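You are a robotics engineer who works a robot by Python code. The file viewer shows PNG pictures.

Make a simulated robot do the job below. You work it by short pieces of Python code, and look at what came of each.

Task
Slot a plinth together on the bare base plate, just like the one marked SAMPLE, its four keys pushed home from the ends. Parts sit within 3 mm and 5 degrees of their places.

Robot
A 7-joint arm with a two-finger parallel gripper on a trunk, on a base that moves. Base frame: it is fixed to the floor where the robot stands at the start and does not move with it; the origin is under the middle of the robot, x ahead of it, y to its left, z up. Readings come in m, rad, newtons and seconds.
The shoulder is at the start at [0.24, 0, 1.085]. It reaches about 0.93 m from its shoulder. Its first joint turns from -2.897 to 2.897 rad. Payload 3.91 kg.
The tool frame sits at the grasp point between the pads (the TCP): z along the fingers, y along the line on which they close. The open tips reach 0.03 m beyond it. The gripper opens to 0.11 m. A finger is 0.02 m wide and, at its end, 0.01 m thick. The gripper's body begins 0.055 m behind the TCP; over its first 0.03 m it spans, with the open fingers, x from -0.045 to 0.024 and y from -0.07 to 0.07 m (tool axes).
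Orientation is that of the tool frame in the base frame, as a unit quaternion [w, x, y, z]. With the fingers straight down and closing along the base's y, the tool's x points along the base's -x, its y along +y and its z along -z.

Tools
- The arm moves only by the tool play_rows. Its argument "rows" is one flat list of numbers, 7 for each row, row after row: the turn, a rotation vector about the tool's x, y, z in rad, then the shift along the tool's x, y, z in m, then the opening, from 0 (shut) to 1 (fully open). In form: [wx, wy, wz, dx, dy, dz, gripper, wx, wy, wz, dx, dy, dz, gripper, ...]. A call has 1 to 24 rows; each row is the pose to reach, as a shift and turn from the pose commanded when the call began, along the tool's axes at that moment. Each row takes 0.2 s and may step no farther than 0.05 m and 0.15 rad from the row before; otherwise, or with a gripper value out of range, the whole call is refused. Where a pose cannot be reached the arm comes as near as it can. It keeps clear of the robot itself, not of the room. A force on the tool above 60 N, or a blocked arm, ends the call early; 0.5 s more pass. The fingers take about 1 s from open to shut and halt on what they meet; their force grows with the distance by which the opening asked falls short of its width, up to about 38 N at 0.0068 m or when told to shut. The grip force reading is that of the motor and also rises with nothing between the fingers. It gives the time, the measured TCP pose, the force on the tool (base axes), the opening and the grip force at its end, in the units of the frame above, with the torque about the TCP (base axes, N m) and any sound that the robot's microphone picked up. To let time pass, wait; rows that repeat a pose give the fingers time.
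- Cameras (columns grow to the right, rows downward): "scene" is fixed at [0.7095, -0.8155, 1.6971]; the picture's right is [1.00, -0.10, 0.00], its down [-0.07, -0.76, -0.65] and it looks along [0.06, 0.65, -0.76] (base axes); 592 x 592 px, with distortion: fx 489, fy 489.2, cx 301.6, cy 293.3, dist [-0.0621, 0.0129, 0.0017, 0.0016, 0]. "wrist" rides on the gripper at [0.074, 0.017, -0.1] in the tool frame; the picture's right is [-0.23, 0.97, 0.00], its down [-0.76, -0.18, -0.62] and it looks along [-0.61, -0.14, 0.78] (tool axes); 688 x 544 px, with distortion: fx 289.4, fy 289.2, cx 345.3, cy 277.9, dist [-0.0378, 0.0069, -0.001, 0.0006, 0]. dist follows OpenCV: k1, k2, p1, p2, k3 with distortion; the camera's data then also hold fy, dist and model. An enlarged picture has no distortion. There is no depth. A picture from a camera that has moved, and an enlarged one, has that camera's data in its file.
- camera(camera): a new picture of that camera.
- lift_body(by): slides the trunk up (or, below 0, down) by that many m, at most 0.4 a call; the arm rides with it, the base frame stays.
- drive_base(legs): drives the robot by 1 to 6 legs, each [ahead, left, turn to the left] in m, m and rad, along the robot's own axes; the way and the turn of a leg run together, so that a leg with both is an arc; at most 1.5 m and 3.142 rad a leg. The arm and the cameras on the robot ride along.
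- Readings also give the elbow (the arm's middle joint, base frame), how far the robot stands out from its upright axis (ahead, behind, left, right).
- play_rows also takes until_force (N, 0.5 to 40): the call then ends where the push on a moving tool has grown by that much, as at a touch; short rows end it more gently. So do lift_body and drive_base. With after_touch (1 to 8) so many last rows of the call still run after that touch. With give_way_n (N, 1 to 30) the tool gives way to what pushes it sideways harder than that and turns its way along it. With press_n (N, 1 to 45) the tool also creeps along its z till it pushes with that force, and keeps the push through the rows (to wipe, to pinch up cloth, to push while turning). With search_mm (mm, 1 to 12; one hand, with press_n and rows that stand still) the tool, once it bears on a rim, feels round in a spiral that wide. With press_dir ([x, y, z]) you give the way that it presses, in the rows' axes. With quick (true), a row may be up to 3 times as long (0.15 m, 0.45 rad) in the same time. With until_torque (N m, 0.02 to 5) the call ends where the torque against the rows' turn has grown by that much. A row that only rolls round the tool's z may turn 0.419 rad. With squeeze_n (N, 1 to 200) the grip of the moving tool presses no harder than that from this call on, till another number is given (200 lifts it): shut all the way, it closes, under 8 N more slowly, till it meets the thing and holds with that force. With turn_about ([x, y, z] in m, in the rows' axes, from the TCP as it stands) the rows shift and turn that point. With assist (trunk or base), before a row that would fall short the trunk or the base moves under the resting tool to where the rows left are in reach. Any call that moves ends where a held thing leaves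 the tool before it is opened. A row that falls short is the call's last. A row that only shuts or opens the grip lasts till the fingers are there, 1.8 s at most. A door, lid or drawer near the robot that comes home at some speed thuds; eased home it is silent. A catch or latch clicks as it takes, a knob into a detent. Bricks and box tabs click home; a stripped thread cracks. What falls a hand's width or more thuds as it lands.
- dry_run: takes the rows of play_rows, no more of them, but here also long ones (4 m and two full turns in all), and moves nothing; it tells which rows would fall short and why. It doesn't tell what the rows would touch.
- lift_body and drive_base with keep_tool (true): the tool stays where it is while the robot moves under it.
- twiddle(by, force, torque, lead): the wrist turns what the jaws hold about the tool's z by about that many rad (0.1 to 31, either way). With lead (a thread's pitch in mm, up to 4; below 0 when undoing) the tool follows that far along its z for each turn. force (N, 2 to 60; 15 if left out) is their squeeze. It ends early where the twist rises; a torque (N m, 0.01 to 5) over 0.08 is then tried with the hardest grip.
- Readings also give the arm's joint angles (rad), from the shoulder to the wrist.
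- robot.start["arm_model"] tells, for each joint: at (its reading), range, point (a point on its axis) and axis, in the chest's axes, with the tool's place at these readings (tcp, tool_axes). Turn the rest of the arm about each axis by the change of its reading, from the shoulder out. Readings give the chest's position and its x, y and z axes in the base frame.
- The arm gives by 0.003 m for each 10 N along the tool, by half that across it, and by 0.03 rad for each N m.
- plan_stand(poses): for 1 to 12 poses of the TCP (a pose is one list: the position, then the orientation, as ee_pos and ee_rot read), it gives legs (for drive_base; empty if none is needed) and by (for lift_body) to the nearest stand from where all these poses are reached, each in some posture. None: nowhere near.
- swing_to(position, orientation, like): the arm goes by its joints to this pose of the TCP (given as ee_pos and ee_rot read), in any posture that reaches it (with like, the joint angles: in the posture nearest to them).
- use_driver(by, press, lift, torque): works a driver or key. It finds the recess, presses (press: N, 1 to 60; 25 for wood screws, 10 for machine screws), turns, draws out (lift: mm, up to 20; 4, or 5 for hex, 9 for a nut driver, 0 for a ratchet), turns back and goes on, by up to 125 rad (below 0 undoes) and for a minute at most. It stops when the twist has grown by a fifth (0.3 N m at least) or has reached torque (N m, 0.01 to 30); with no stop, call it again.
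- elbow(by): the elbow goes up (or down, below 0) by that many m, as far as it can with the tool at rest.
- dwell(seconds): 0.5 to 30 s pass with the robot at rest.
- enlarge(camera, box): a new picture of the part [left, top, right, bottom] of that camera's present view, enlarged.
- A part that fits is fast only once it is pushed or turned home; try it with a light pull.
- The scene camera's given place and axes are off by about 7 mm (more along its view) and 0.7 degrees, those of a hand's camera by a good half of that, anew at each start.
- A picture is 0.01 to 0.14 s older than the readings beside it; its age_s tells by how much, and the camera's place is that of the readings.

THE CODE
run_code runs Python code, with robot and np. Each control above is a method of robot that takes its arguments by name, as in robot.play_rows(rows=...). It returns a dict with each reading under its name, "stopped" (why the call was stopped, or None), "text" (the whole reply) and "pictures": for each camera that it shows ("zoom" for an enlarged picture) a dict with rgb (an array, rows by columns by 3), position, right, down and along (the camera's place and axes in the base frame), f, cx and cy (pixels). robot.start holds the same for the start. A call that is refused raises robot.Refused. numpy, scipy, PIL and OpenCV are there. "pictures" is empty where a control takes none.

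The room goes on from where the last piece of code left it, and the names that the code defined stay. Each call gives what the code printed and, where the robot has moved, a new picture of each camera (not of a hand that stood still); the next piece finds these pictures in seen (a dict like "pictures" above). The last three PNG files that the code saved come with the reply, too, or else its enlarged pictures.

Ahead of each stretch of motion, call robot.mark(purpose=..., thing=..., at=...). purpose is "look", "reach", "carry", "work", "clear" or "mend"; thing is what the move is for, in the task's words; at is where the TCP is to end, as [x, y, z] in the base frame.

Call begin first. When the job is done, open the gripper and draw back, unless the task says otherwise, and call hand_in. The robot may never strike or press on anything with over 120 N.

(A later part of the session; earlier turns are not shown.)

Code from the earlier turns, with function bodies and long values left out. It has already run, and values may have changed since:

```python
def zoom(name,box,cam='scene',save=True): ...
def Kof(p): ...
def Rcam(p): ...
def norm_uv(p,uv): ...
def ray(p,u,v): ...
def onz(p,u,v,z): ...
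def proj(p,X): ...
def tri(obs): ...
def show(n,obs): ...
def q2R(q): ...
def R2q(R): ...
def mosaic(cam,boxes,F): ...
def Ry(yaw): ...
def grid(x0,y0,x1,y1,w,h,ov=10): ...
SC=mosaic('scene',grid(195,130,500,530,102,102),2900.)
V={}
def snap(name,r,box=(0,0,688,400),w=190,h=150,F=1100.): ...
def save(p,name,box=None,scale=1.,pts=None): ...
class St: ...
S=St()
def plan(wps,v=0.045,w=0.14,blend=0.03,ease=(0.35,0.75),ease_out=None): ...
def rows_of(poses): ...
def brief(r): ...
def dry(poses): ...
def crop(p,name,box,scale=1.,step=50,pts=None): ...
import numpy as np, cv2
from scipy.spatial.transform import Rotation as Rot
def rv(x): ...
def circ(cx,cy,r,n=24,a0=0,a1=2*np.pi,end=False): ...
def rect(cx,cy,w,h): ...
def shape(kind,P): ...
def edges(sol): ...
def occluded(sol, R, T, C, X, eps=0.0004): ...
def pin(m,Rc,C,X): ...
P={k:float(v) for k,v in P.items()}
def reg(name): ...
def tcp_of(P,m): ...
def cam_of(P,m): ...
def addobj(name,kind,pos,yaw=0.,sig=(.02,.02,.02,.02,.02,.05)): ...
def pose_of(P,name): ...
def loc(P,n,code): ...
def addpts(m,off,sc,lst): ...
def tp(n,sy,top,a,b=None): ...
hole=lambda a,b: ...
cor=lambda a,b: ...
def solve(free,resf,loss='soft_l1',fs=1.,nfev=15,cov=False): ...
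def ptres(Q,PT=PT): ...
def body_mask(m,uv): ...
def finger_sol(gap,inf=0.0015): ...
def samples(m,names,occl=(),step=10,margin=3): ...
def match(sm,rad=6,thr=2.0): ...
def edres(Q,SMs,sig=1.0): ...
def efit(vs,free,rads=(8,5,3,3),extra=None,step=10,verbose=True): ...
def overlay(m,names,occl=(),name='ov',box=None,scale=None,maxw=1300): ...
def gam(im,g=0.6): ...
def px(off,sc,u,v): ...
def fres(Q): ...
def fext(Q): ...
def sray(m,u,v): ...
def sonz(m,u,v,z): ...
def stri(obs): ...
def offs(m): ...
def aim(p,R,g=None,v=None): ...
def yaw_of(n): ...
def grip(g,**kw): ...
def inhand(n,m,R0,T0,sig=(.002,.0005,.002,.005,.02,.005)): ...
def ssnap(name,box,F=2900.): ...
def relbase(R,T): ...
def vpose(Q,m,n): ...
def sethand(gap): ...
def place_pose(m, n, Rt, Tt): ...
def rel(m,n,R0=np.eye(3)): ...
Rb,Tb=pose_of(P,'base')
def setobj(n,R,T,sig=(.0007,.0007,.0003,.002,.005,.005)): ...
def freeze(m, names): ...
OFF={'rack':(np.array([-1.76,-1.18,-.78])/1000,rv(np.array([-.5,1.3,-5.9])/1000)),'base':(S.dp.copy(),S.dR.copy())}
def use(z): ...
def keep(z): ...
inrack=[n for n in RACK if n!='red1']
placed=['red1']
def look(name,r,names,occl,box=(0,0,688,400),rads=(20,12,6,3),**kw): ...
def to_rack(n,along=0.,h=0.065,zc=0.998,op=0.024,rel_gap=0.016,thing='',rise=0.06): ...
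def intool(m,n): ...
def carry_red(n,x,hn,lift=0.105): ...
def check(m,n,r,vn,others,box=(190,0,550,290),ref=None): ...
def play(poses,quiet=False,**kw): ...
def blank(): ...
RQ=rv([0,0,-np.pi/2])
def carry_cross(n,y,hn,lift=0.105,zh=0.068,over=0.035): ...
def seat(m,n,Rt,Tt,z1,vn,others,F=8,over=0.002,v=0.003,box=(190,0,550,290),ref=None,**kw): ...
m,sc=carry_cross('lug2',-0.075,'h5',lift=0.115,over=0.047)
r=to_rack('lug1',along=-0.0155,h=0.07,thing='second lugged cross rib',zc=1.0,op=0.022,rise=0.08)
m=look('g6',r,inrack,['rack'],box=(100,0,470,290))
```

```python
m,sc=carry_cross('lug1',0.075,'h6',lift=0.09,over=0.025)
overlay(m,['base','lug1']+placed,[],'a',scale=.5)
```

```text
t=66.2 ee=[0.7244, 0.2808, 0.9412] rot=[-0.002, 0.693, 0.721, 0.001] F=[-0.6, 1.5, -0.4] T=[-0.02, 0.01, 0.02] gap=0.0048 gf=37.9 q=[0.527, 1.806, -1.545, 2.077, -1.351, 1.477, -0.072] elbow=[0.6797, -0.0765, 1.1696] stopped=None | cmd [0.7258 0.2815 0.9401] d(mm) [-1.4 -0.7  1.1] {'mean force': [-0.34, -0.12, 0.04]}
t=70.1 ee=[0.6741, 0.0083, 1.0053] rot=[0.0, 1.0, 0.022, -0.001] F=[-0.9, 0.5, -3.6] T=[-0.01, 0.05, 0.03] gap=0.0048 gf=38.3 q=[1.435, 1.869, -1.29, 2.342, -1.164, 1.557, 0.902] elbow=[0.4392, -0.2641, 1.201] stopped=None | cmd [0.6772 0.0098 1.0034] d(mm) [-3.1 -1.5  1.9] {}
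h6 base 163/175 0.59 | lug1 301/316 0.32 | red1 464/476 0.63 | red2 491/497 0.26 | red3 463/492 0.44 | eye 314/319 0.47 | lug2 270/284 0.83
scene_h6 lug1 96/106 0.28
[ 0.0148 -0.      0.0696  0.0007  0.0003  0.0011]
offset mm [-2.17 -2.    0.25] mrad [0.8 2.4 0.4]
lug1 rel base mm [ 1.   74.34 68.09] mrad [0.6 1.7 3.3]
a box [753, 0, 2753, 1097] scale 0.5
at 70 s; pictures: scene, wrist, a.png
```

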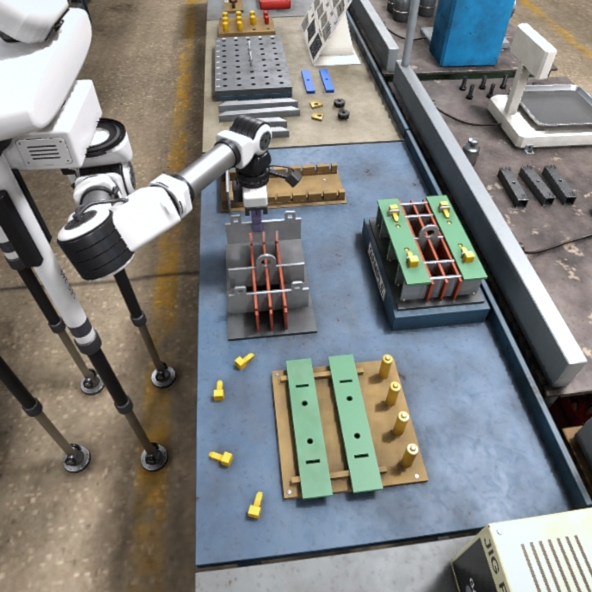

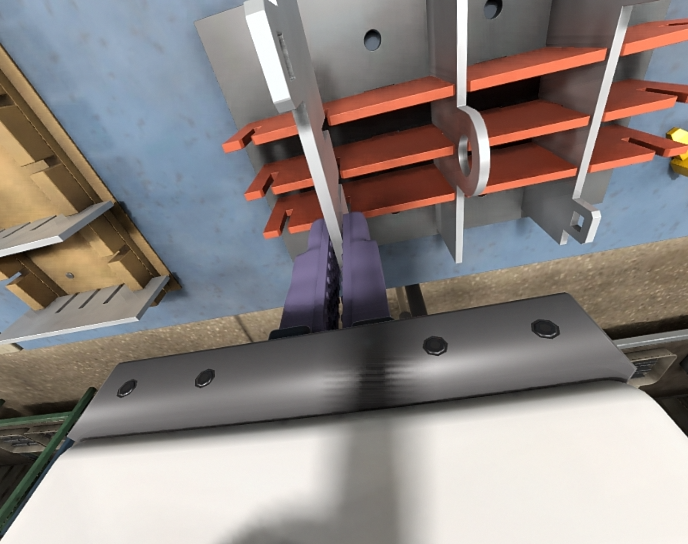

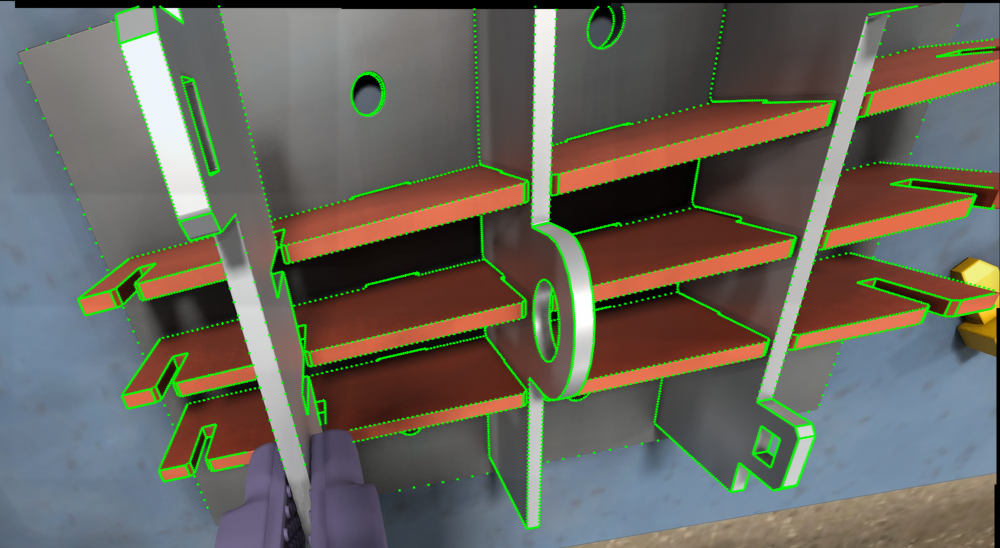

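```python
def mix(z='cross',w=0.62):
    S.dp=w*S.dp+(1-w)*OFF[z][0];S.dR=rv(w*Rot.from_matrix(S.dR).as_rotvec()+(1-w)*Rot.from_matrix(OFF[z][1]).as_rotvec())
mix()
m=seat(m,'lug1',Rb@RQ,Tb+Rb@[0,.075,0],0.063,'i6',placed,F=10,v=0.005,box=(100,0,640,290),ref=['base']+placed)
overlay(m,['base','lug1']+placed,[],'a',scale=.5)
```

```text
t=73.5 ee=[0.6747, 0.0077, 0.9373] rot=[0.001, 1.0, 0.022, 0.0] F=[-1.0, 0.6, 3.2] T=[0.0, -0.41, -0.05] gap=0.0048 gf=38.2 q=[1.417, 1.808, -1.477, 2.405, -1.342, 1.457, 0.941] elbow=[0.4436, -0.2709, 1.1738] stopped=None | cmd [0.6766 0.0102 0.9332] d(mm) [-1.9 -2.5  4.1] {}
i6 base 115/125 0.74 | red1 173/177 1.52 | red2 377/395 0.43 | red3 420/428 0.62 | eye 353/360 1.21 | lug2 66/66 0.48 | lug1 259/271 0.51
lug1 rel base mm [-0.14 75.38  0.46] mrad [ 1.5 -0.1  4. ]
in hand [ 0.0146 -0.0001  0.0698  0.0021 -0.0017 -0.0003]
a box [107, 0, 2162, 1157] scale 0.5
at 74 s; pictures: scene, wrist, a.png
```

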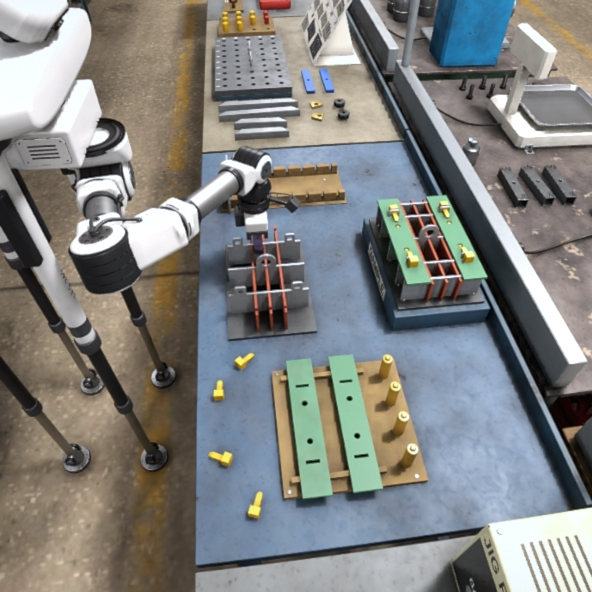

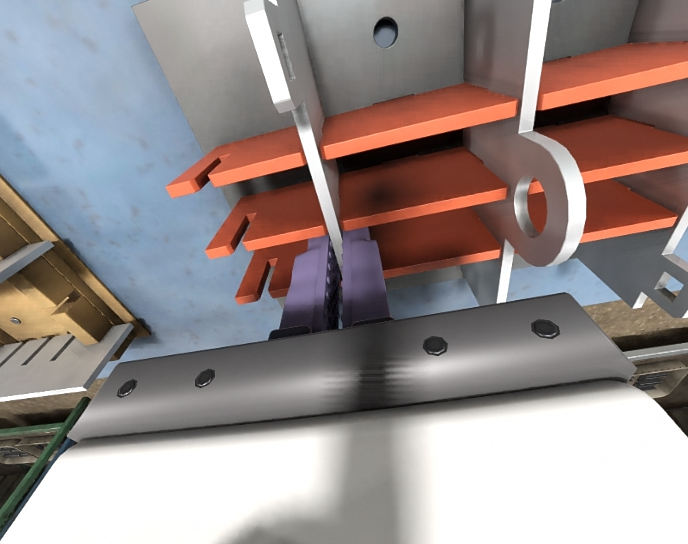

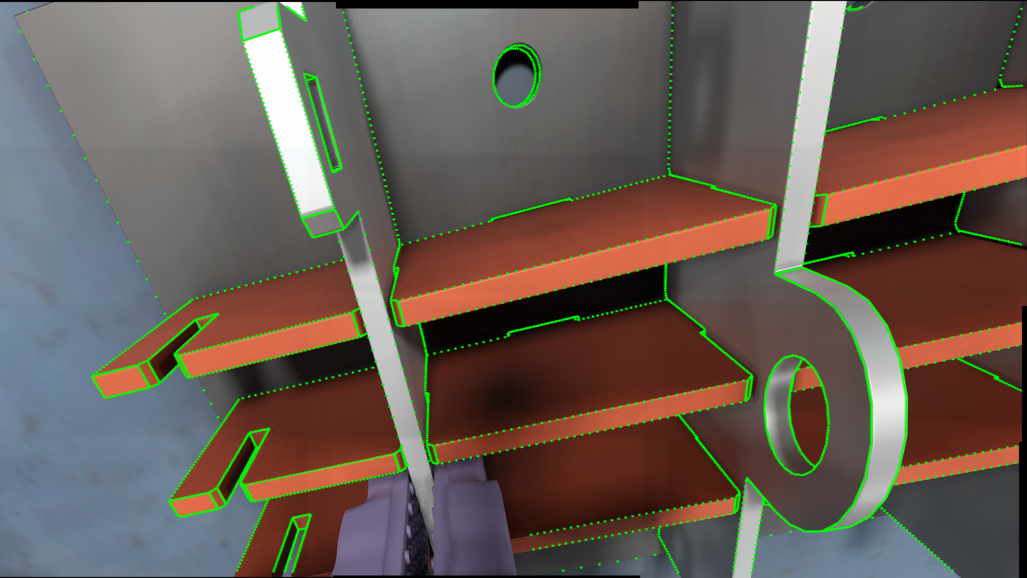

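```python
setobj('lug1',Rb@RQ,Tb+Rb@[-.0001,.0753,0]);placed.append('lug1')
OFF['cross']=(np.array([-3.0,-1.5,0.3])/1000,rv(np.array([1.0,1.0,-2.5])/1000))
OFF['rack']=(np.array([-1.9,-1.1,0.])/1000,rv(np.array([0.3,1.5,-4.0])/1000))
r=to_rack('plain2',along=-0.0155,h=0.07,thing='plain cross rib',zc=0.985,op=0.022,rise=0.065)
m=look('g7',r,inrack,['rack'],box=(100,0,470,290));offs(m)
S.ih=intool(m,'plain2')
overlay(m,inrack,['rack'],'a',scale=.5)
```

```text
t=74.7 ee=[0.6747, 0.0077, 0.9373] rot=[0.0, 1.0, 0.022, 0.0] F=[0.5, -1.4, 0.4] T=[-0.02, 0.0, 0.0] gap=0.0156 gf=0.0 q=[1.417, 1.808, -1.475, 2.405, -1.342, 1.457, 0.941] elbow=[0.4436, -0.2709, 1.1738] stopped=None | cmd [0.6766 0.0102 0.9332] d(mm) [-1.9 -2.5  4.1] {'mean force': [-0.03, 0.31, -0.45]}
t=78.5 ee=[0.6795, 0.2787, 0.9408] rot=[0.0, 0.692, 0.722, 0.0] F=[-0.2, -0.4, -0.2] T=[-0.01, -0.01, 0.03] gap=0.0218 gf=0.1 q=[0.543, 1.77, -1.494, 2.206, -1.365, 1.513, 0.049] elbow=[0.6798, -0.0834, 1.1597] stopped=None | cmd [0.6834 0.2796 0.9402] d(mm) [-3.9 -0.9  0.6] {}
g7 plain1 214/215 0.48 | plain2 156/167 0.47
offset mm [-2.81 -1.38  0.53] mrad [ 2.3 -0.1 -1.4]
plain2 in tool mm [15.57  1.28 70.57] mrad [-4.5 -2.5  2.6]
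a box [0, 0, 1077, 1153] scale 0.5
at 79 s; pictures: scene, wrist, a.png
```

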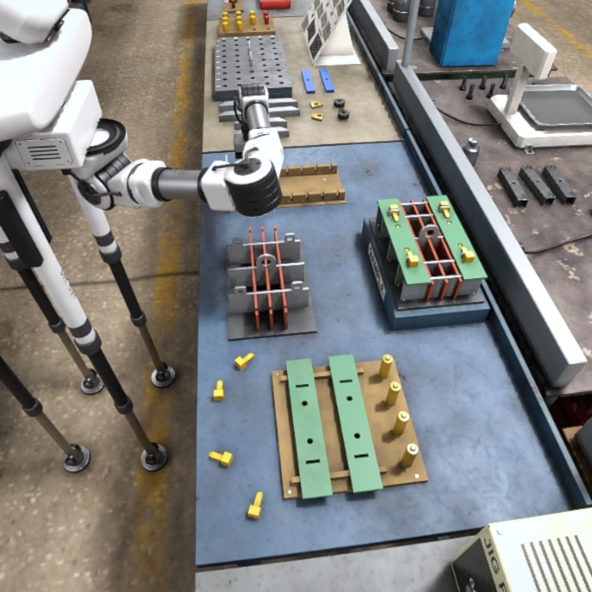

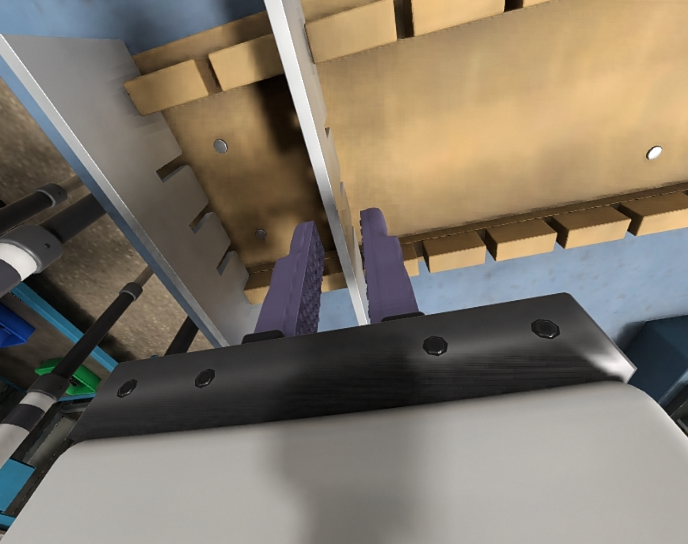

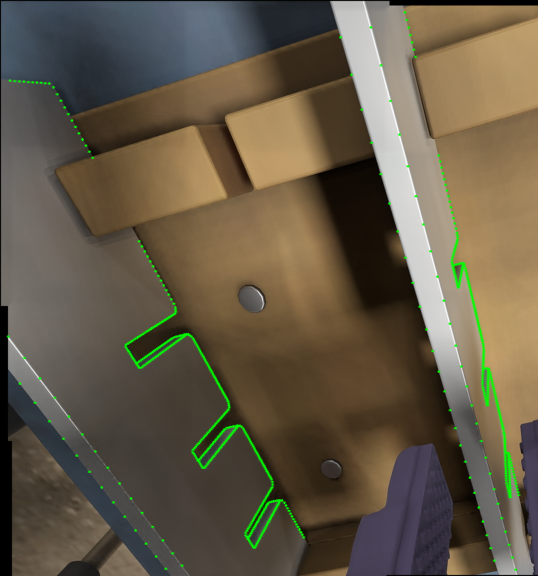

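```python
m,sc=carry_cross('plain2',0.12,'h7',lift=0.088,over=0.025)
overlay(m,['base','plain2']+placed,[],'a',scale=.5)
```

```text
t=79.5 ee=[0.6798, 0.2787, 0.941] rot=[0.0, 0.692, 0.721, 0.001] F=[1.3, 0.1, 1.0] T=[0.01, -0.09, -0.01] gap=0.0045 gf=38.1 q=[0.543, 1.77, -1.494, 2.206, -1.367, 1.511, 0.051] elbow=[0.6798, -0.0834, 1.1597] stopped=None | cmd [0.6834 0.2796 0.9402] d(mm) [-3.6 -0.9  0.8] {'mean force': [0.45, 0.19, -0.1]}
t=83.3 ee=[0.6723, 0.055, 1.0044] rot=[0.003, 1.0, 0.021, -0.002] F=[0.1, -0.1, -3.8] T=[0.0, 0.04, 0.02] gap=0.0045 gf=38.3 q=[1.299, 1.855, -1.279, 2.37, -1.166, 1.567, 1.068] elbow=[0.4823, -0.2495, 1.1967] stopped=None | cmd [0.6742 0.0549 1.0042] d(mm) [-1.9  0.1  0.2] {}
h7 base 98/100 0.53 | plain2 131/136 0.18 | red1 312/318 0.63 | red2 315/324 0.77 | red3 327/332 0.35 | eye 333/340 0.62 | lug2 243/261 0.80 | lug1 296/322 0.71
scene_h7 plain2 39/39 0.28
[ 0.0158  0.      0.0695 -0.0001 -0.0022  0.0006]
offset mm [-2.16 -0.36 -1.13] mrad [-4.2  4.9 -1.3]
plain2 rel base mm [  0.87 120.73  67.53] mrad [-5.2  6.5  0.6]
a box [1021, 0, 2753, 1125] scale 0.5
at 83 s; pictures: scene, wrist, a.png
```

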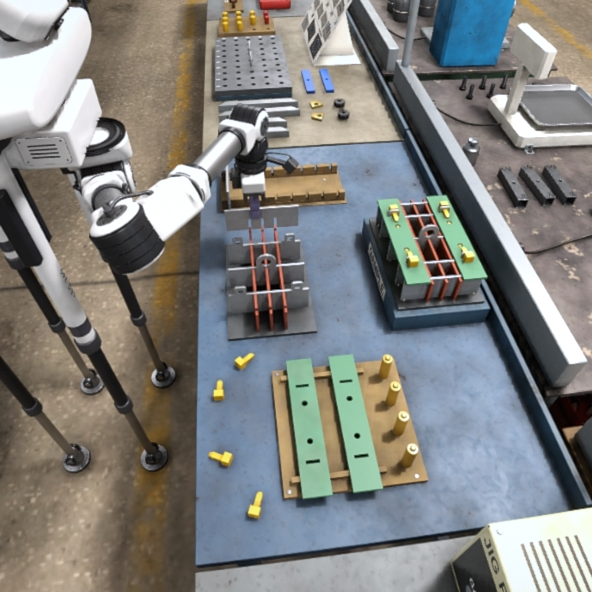

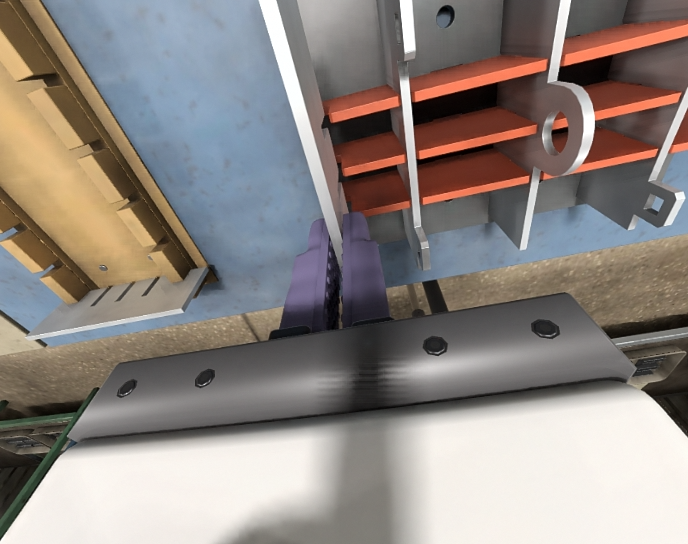

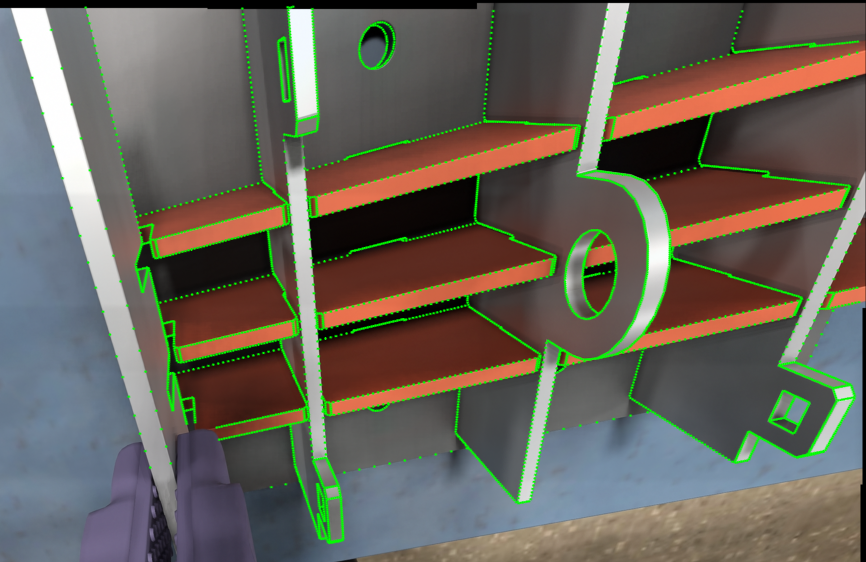

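```python
mix()
m=seat(m,'plain2',Rb@RQ,Tb+Rb@[0,.12,0],0.063,'i7',placed,F=10,v=0.005,box=(190,0,640,290),ref=['base']+placed)
overlay(m,['base','plain2']+placed,[],'a',scale=.5)
```

```text
t=86.6 ee=[0.6703, 0.0549, 0.9356] rot=[-0.001, 1.0, 0.021, 0.002] F=[-0.7, -0.9, 2.8] T=[0.01, -0.33, 0.02] gap=0.0045 gf=38.9 q=[1.292, 1.791, -1.466, 2.435, -1.351, 1.466, 1.1] elbow=[0.4888, -0.2601, 1.1711] stopped=None | cmd [0.6733 0.0542 0.934 ] d(mm) [-3.   0.7  1.6] {}
i7 base 81/90 1.48 | red1 146/177 0.74 | red2 240/318 1.51 | red3 308/311 0.63 | eye 144/152 1.20 | lug2 4/5 2.07 | lug1 216/247 0.89 | plain2 91/93 0.24
plain2 rel base mm [ -0.01 120.37   0.93] mrad [ 1.4 -1.1 -2.3]
in hand [ 0.0159  0.      0.0694 -0.0003 -0.0018  0.0016]
a box [150, 0, 1801, 1157] scale 0.5
at 87 s; pictures: scene, wrist, a.png
```

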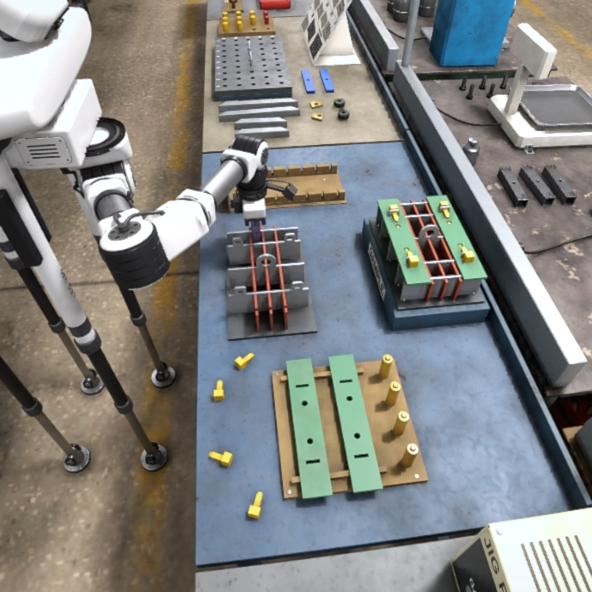

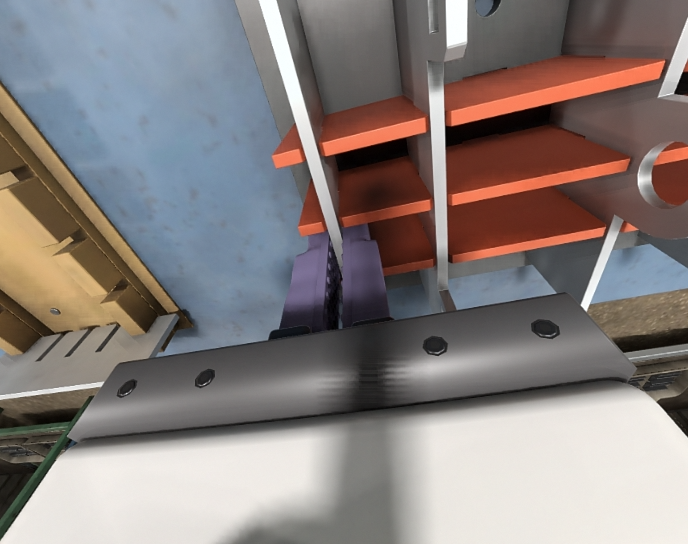

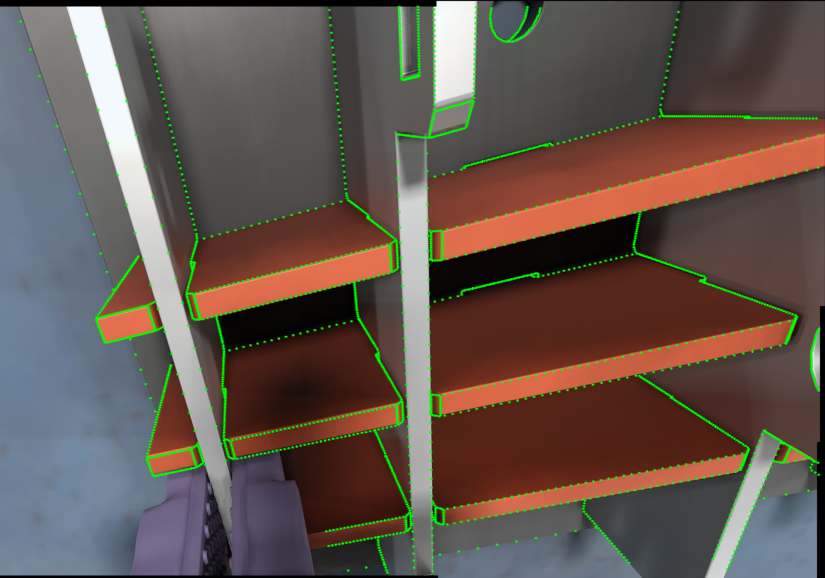

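```python
setobj('plain2',Rb@RQ,Tb+Rb@[0,.1203,0]);placed.append('plain2')
r=to_rack('plain1',along=-0.0155,h=0.07,thing='last plain cross rib',zc=0.985,op=0.022,rise=0.06)
m=look('g8',r,inrack,['rack'],box=(190,0,470,290));offs(m)
S.ih=intool(m,'plain1')
overlay(m,inrack,['rack'],'a',scale=.5)
```

```text
t=87.8 ee=[0.6703, 0.0549, 0.9356] rot=[-0.001, 1.0, 0.021, 0.003] F=[0.0, -0.2, -0.3] T=[0.02, 0.02, 0.0] gap=0.0155 gf=0.1 q=[1.293, 1.791, -1.466, 2.435, -1.351, 1.466, 1.1] elbow=[0.4862, -0.259, 1.1705] stopped=None | cmd [0.6733 0.0542 0.934 ] d(mm) [-3.   0.7  1.6] {'mean force': [0.27, -0.06, -0.82]}
t=91.8 ee=[0.5982, 0.2758, 0.9439] rot=[0.001, 0.693, 0.721, 0.001] F=[0.2, 0.4, 1.0] T=[0.01, -0.03, -0.05] gap=0.0216 gf=0.0 q=[0.52, 1.775, -1.44, 2.419, -1.34, 1.506, 0.291] elbow=[0.6786, -0.0756, 1.1615] stopped=None | cmd [0.5995 0.2762 0.9403] d(mm) [-1.3 -0.4  3.6] {}
g8 plain1 157/168 0.16
offset mm [-1.78 -1.34  2.4 ] mrad [-0.2  0.6 -4. ]
plain1 in tool mm [15.78 -0.26 72.4 ] mrad [ 2.1  0.4 -0. ]
a box [267, 0, 707, 1141] scale 0.5
at 92 s; pictures: scene, wrist, a.png
```

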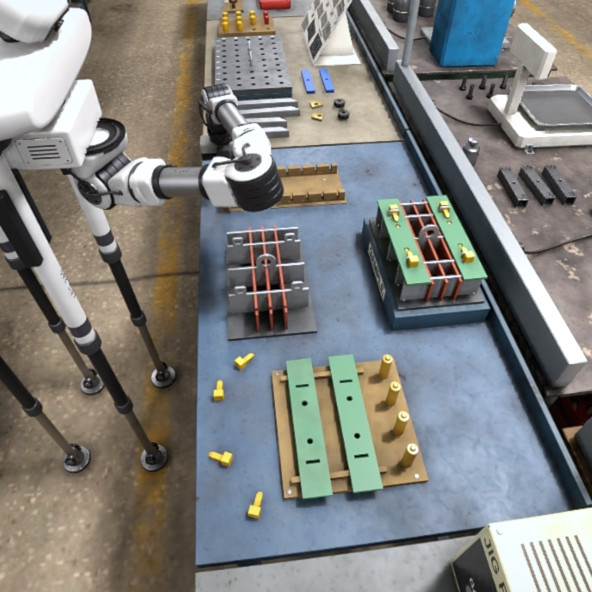

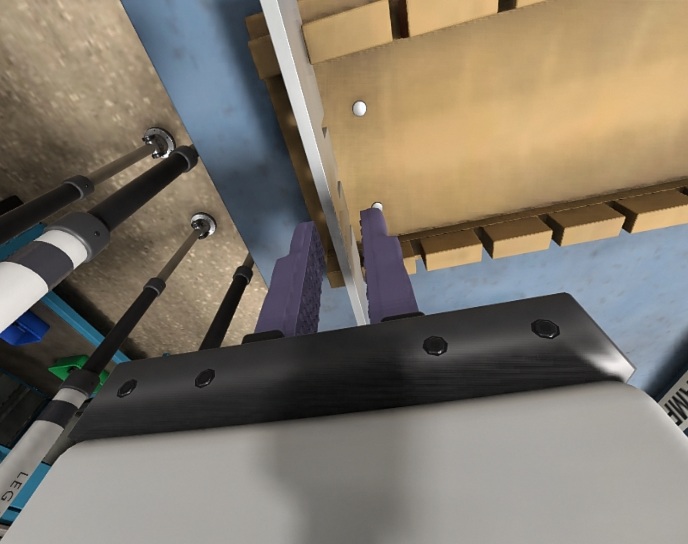

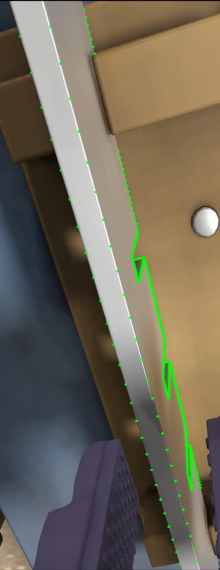

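```python
OFF['cross']=(np.array([-3.3,-1.1,0.2])/1000,rv(np.array([1.0,1.5,-2.5])/1000))
_D=Tb+Rb@[-.0158,-.12,.072];_RB=Ry(-np.pi+yaw_of('base'))
_ps=plan([(S.p+[0,0,.115],S.R,0,.035),(_D+[0,0,.115],_RB,0),(_D+[0,0,.068],_RB,0,.025)],blend=[.04,.03])
t=robot.dry_run(rows=rows_of(_ps[:24]))['text'];print(len(_ps),t)
assert 'every row' in t
m,sc=carry_cross('plain1',-0.12,'h8',lift=0.115,over=0.047)
overlay(m,['base','plain1']+placed,[],'a',scale=.5)
```

```text
18 every row is in reach
t=92.8 ee=[0.5981, 0.2758, 0.9439] rot=[0.001, 0.693, 0.721, 0.001] F=[0.1, -0.9, 0.2] T=[-0.01, 0.07, -0.01] gap=0.0047 gf=38.1 q=[0.52, 1.775, -1.44, 2.419, -1.34, 1.506, 0.291] elbow=[0.6786, -0.0756, 1.1615] stopped=None | cmd [0.5995 0.2762 0.9403] d(mm) [-1.4 -0.4  3.6] {'mean force': [-0.36, 0.17, 0.22]}
t=96.8 ee=[0.681, -0.1865, 1.0067] rot=[0.001, 1.0, 0.019, 0.002] F=[0.2, -0.5, -3.8] T=[0.0, 0.08, 0.02] gap=0.0047 gf=37.2 q=[1.74, 1.778, -1.349, 2.073, -1.285, 1.658, 0.328] elbow=[0.3353, -0.2799, 1.1687] stopped=None | cmd [ 0.6842 -0.1853  1.0061] d(mm) [-3.2 -1.2  0.6] {}
h8 base 121/127 0.65 | plain1 130/136 0.28 | red1 289/324 0.58 | red2 317/354 0.69 | red3 349/377 0.71 | eye 371/385 0.56 | lug2 281/291 0.34 | lug1 289/295 0.62 | plain2 60/61 0.59
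scene_h8 plain1 148/160 0.32
[0.016  0.     0.0711 0.0011 0.0029 0.0011]
offset mm [-4.43 -1.22 -0.24] mrad [-0.3 -1.4 -5.7]
plain1 rel base mm [  -0.65 -120.24   68.95] mrad [-0.4 -5.6 -4.3]
a box [0, 0, 1580, 1327] scale 0.5
at 97 s; pictures: scene, wrist, a.png
```

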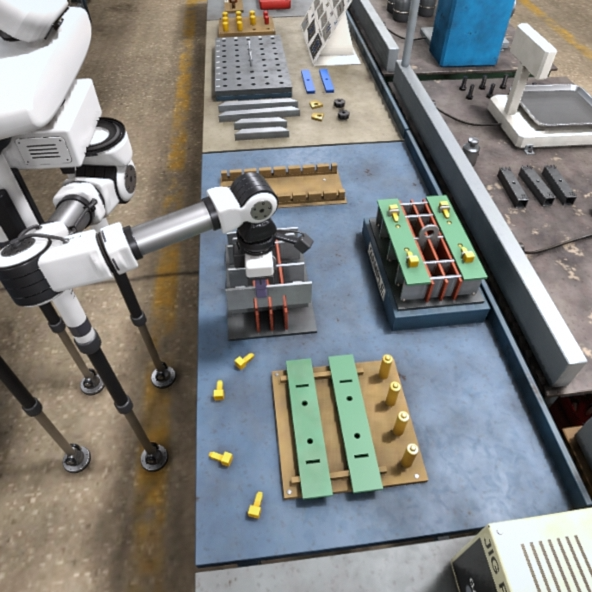

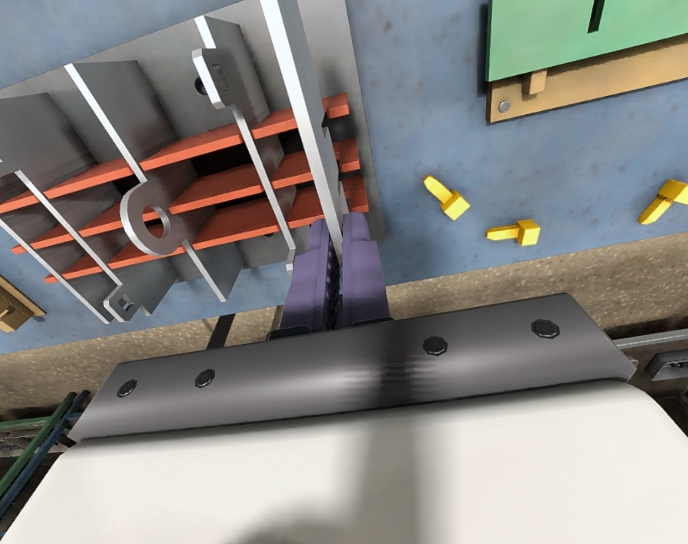

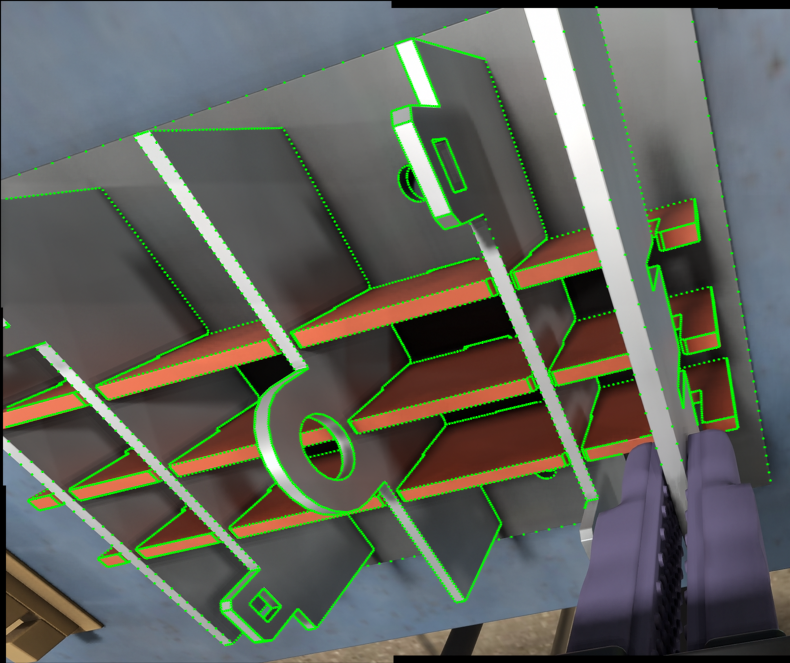

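```python
mix(w=.7)
m=seat(m,'plain1',Rb@RQ,Tb+Rb@[0,-.12,0],0.063,'i8',placed,F=10,v=0.005,over=0.0025,box=(0,0,688,330),ref=['base']+placed)
overlay(m,['base','plain1']+placed,[],'a',scale=.5)
save(SC,'b',(1080,1320,1400,2080),1.5)
save(V['v1'],'c',(0,1380,450,1608),2.5)
```

```text
t=100.0 ee=[0.6798, -0.1858, 0.9379] rot=[0.001, 1.0, 0.019, 0.0] F=[-1.4, 0.8, 2.1] T=[0.07, -0.25, 0.01] gap=0.0047 gf=38.0 q=[1.737, 1.703, -1.491, 2.119, -1.417, 1.571, 0.346] elbow=[0.3328, -0.2905, 1.1408] stopped=None | cmd [ 0.6849 -0.1851  0.9346] d(mm) [-5.1 -0.7  3.3] {}
i8 base 67/69 1.76 | red1 145/166 0.78 | red2 306/359 0.89 | red3 351/366 0.64 | eye 325/354 0.96 | lug2 408/434 0.82 | lug1 36/36 0.54 | plain1 93/93 0.14
plain1 rel base mm [   0.23 -120.22    1.11] mrad [-1.6 -1.5 -3. ]
in hand [0.0162 0.     0.071  0.0009 0.0027 0.0009]
a box [0, 0, 1619, 1327] scale 0.5
at 100 s; pictures: scene, wrist, a.png, b.png, c.png
```

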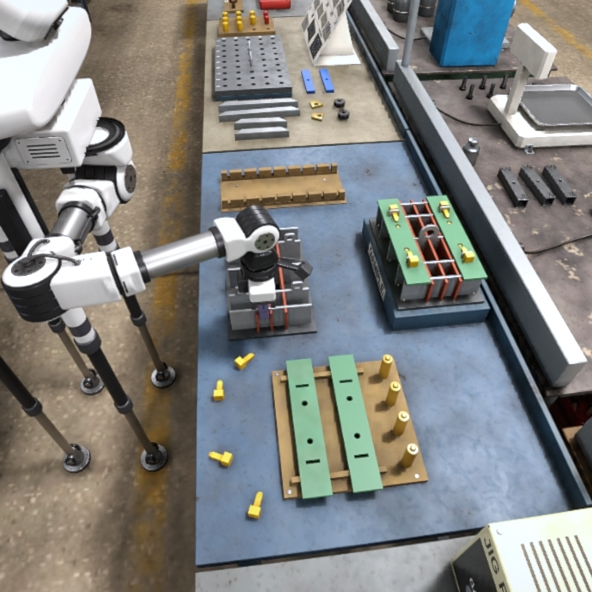

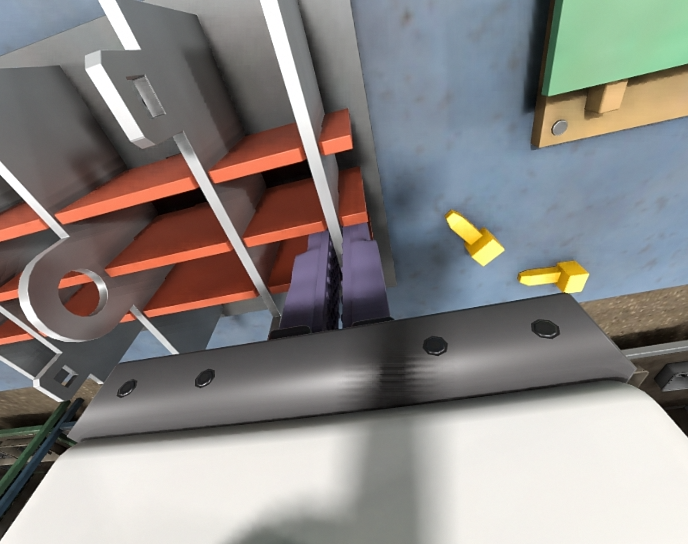

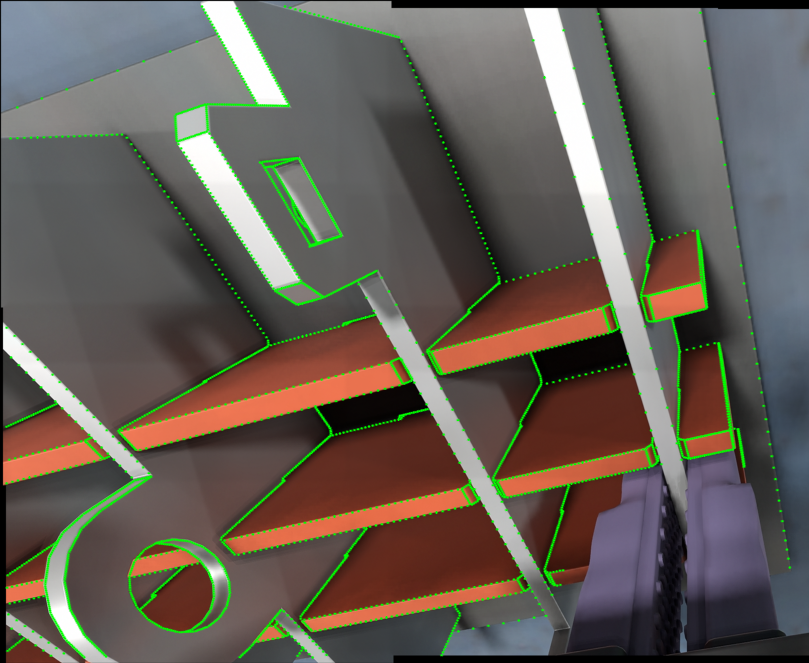

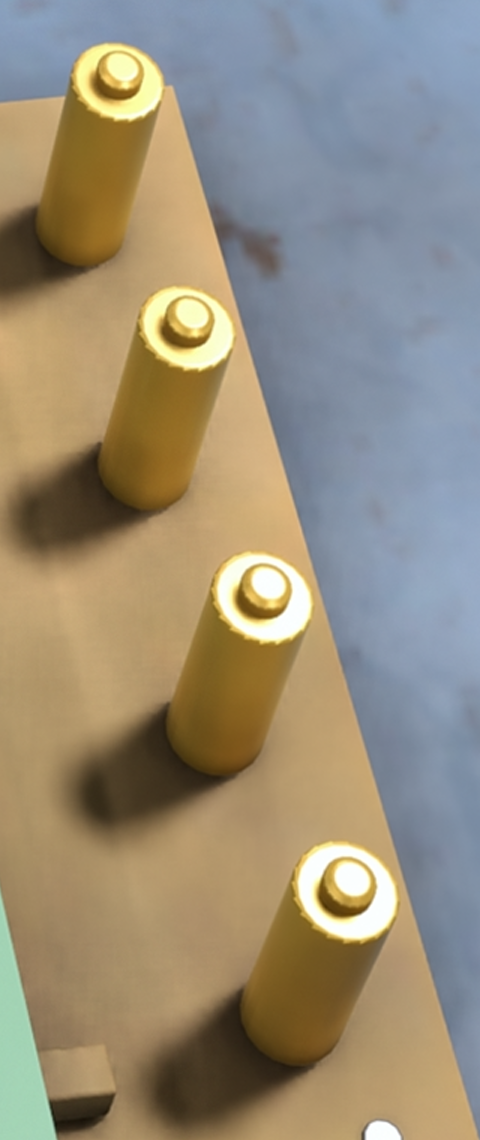

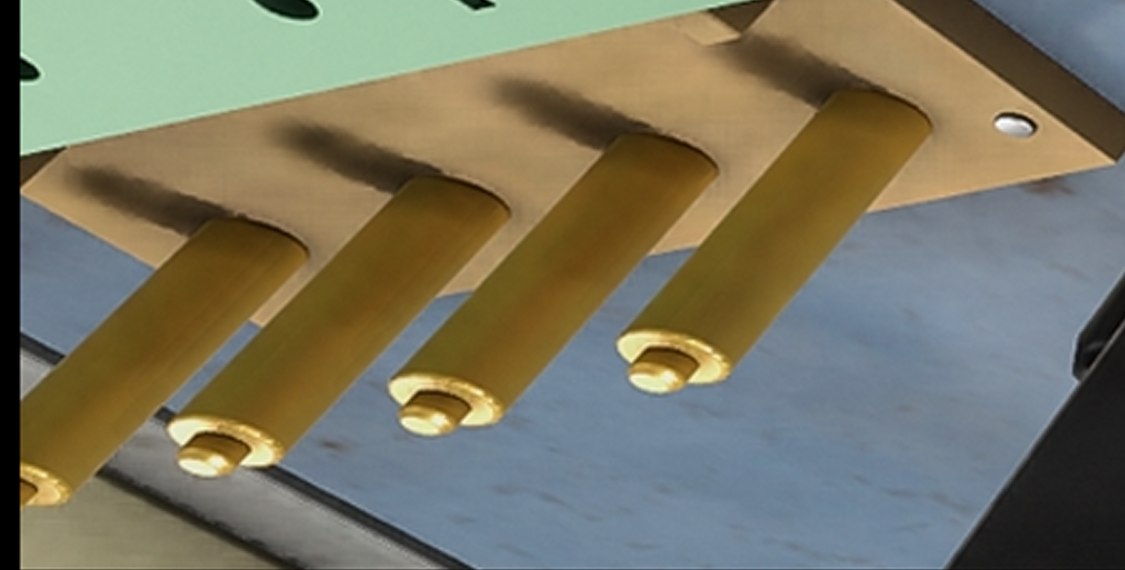

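```python
setobj('plain1',Rb@RQ,Tb+Rb@[0.0002,-.1202,0]);placed.append('plain1')
PIL_=['pil1','pil2','pil3','pil4']
for i,n in enumerate(PIL_): addobj(n,'pillar',[0.9125+.0023*i,-.3257-.06*i,0.8655],0.04,sig=(.003,.003,.003,.001,.001,.0001))
addobj('strap1','strap',[0.7514,-0.4236,0.881],0.04,sig=(.003,.003,.003,.002,.002,.01))
addobj('strap2','strap',[0.8363,-0.4198,0.881],0.04,sig=(.003,.003,.003,.002,.002,.01))
P.update(st=.005,pr=.01,pp=.005,pt=.0045,pb=.006,ssl=.025,ssw=.006,shr=.0055)
STR=['strap1','strap2']
vs=[(SC,PIL_+STR,[]),(V['v1'],PIL_+STR,[]),(V['v0'],STR,[]),(V['h8'],['strap1'],[]),(V['i8'],['strap1'],[]),(V['h5'],['strap1'],[])]
d2='st pr pp pt ssl ssw shr sw sl'.split()
efit(vs,PIL_+STR+d2,rads=(8,5,3,3),step=6)
for n in PIL_+STR: print(n,P[n])
print({k:round(P[k]*1000,2) for k in d2})
overlay(SC,PIL_+STR,[],'a')
save(V['i8'],'b',(1700,750,2500,1250),1.6)
save(SC,'c',(60,1300,460,2380),1)
```

```text
scene pil1 48/96 0.15 | pil2 52/94 0.16 | pil3 54/93 0.19 | pil4 61/91 0.40 | strap1 250/346 0.18 | strap2 268/342 0.13
v1 pil1 77/87 0.19 | pil2 79/89 0.19 | pil3 73/91 0.15 | pil4 54/60 0.28 | strap1 72/72 0.17 | strap2 145/145 0.16
v0 strap1 215/215 0.11 | strap2 147/149 0.12
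h8 strap1 157/166 0.21
i8 strap1 67/67 0.63
h5 strap1 80/80 0.88
pil1 [ 0.9125 -0.327   0.8679 -0.      0.      0.    ]
pil2 [ 0.9149 -0.3869  0.868  -0.     -0.     -0.    ]
pil3 [ 0.9173 -0.4469  0.8681 -0.0001  0.     -0.    ]
pil4 [ 0.9199 -0.5068  0.868   0.     -0.0001  0.    ]
strap1 [ 0.7515 -0.4235  0.8803  0.0003 -0.0007  0.0009]
strap2 [ 0.8364 -0.42    0.8803  0.0003 -0.0005  0.0013]
{'st': 5.63, 'pr': 9.81, 'pp': 4.93, 'pt': 4.54, 'ssl': 24.75, 'ssw': 5.96, 'shr': 5.69, 'sw': 49.92, 'sl': 269.49}
a box [514, 1307, 1385, 2258] scale 1.157
at 100 s; pictures: a.png, b.png, c.png
```

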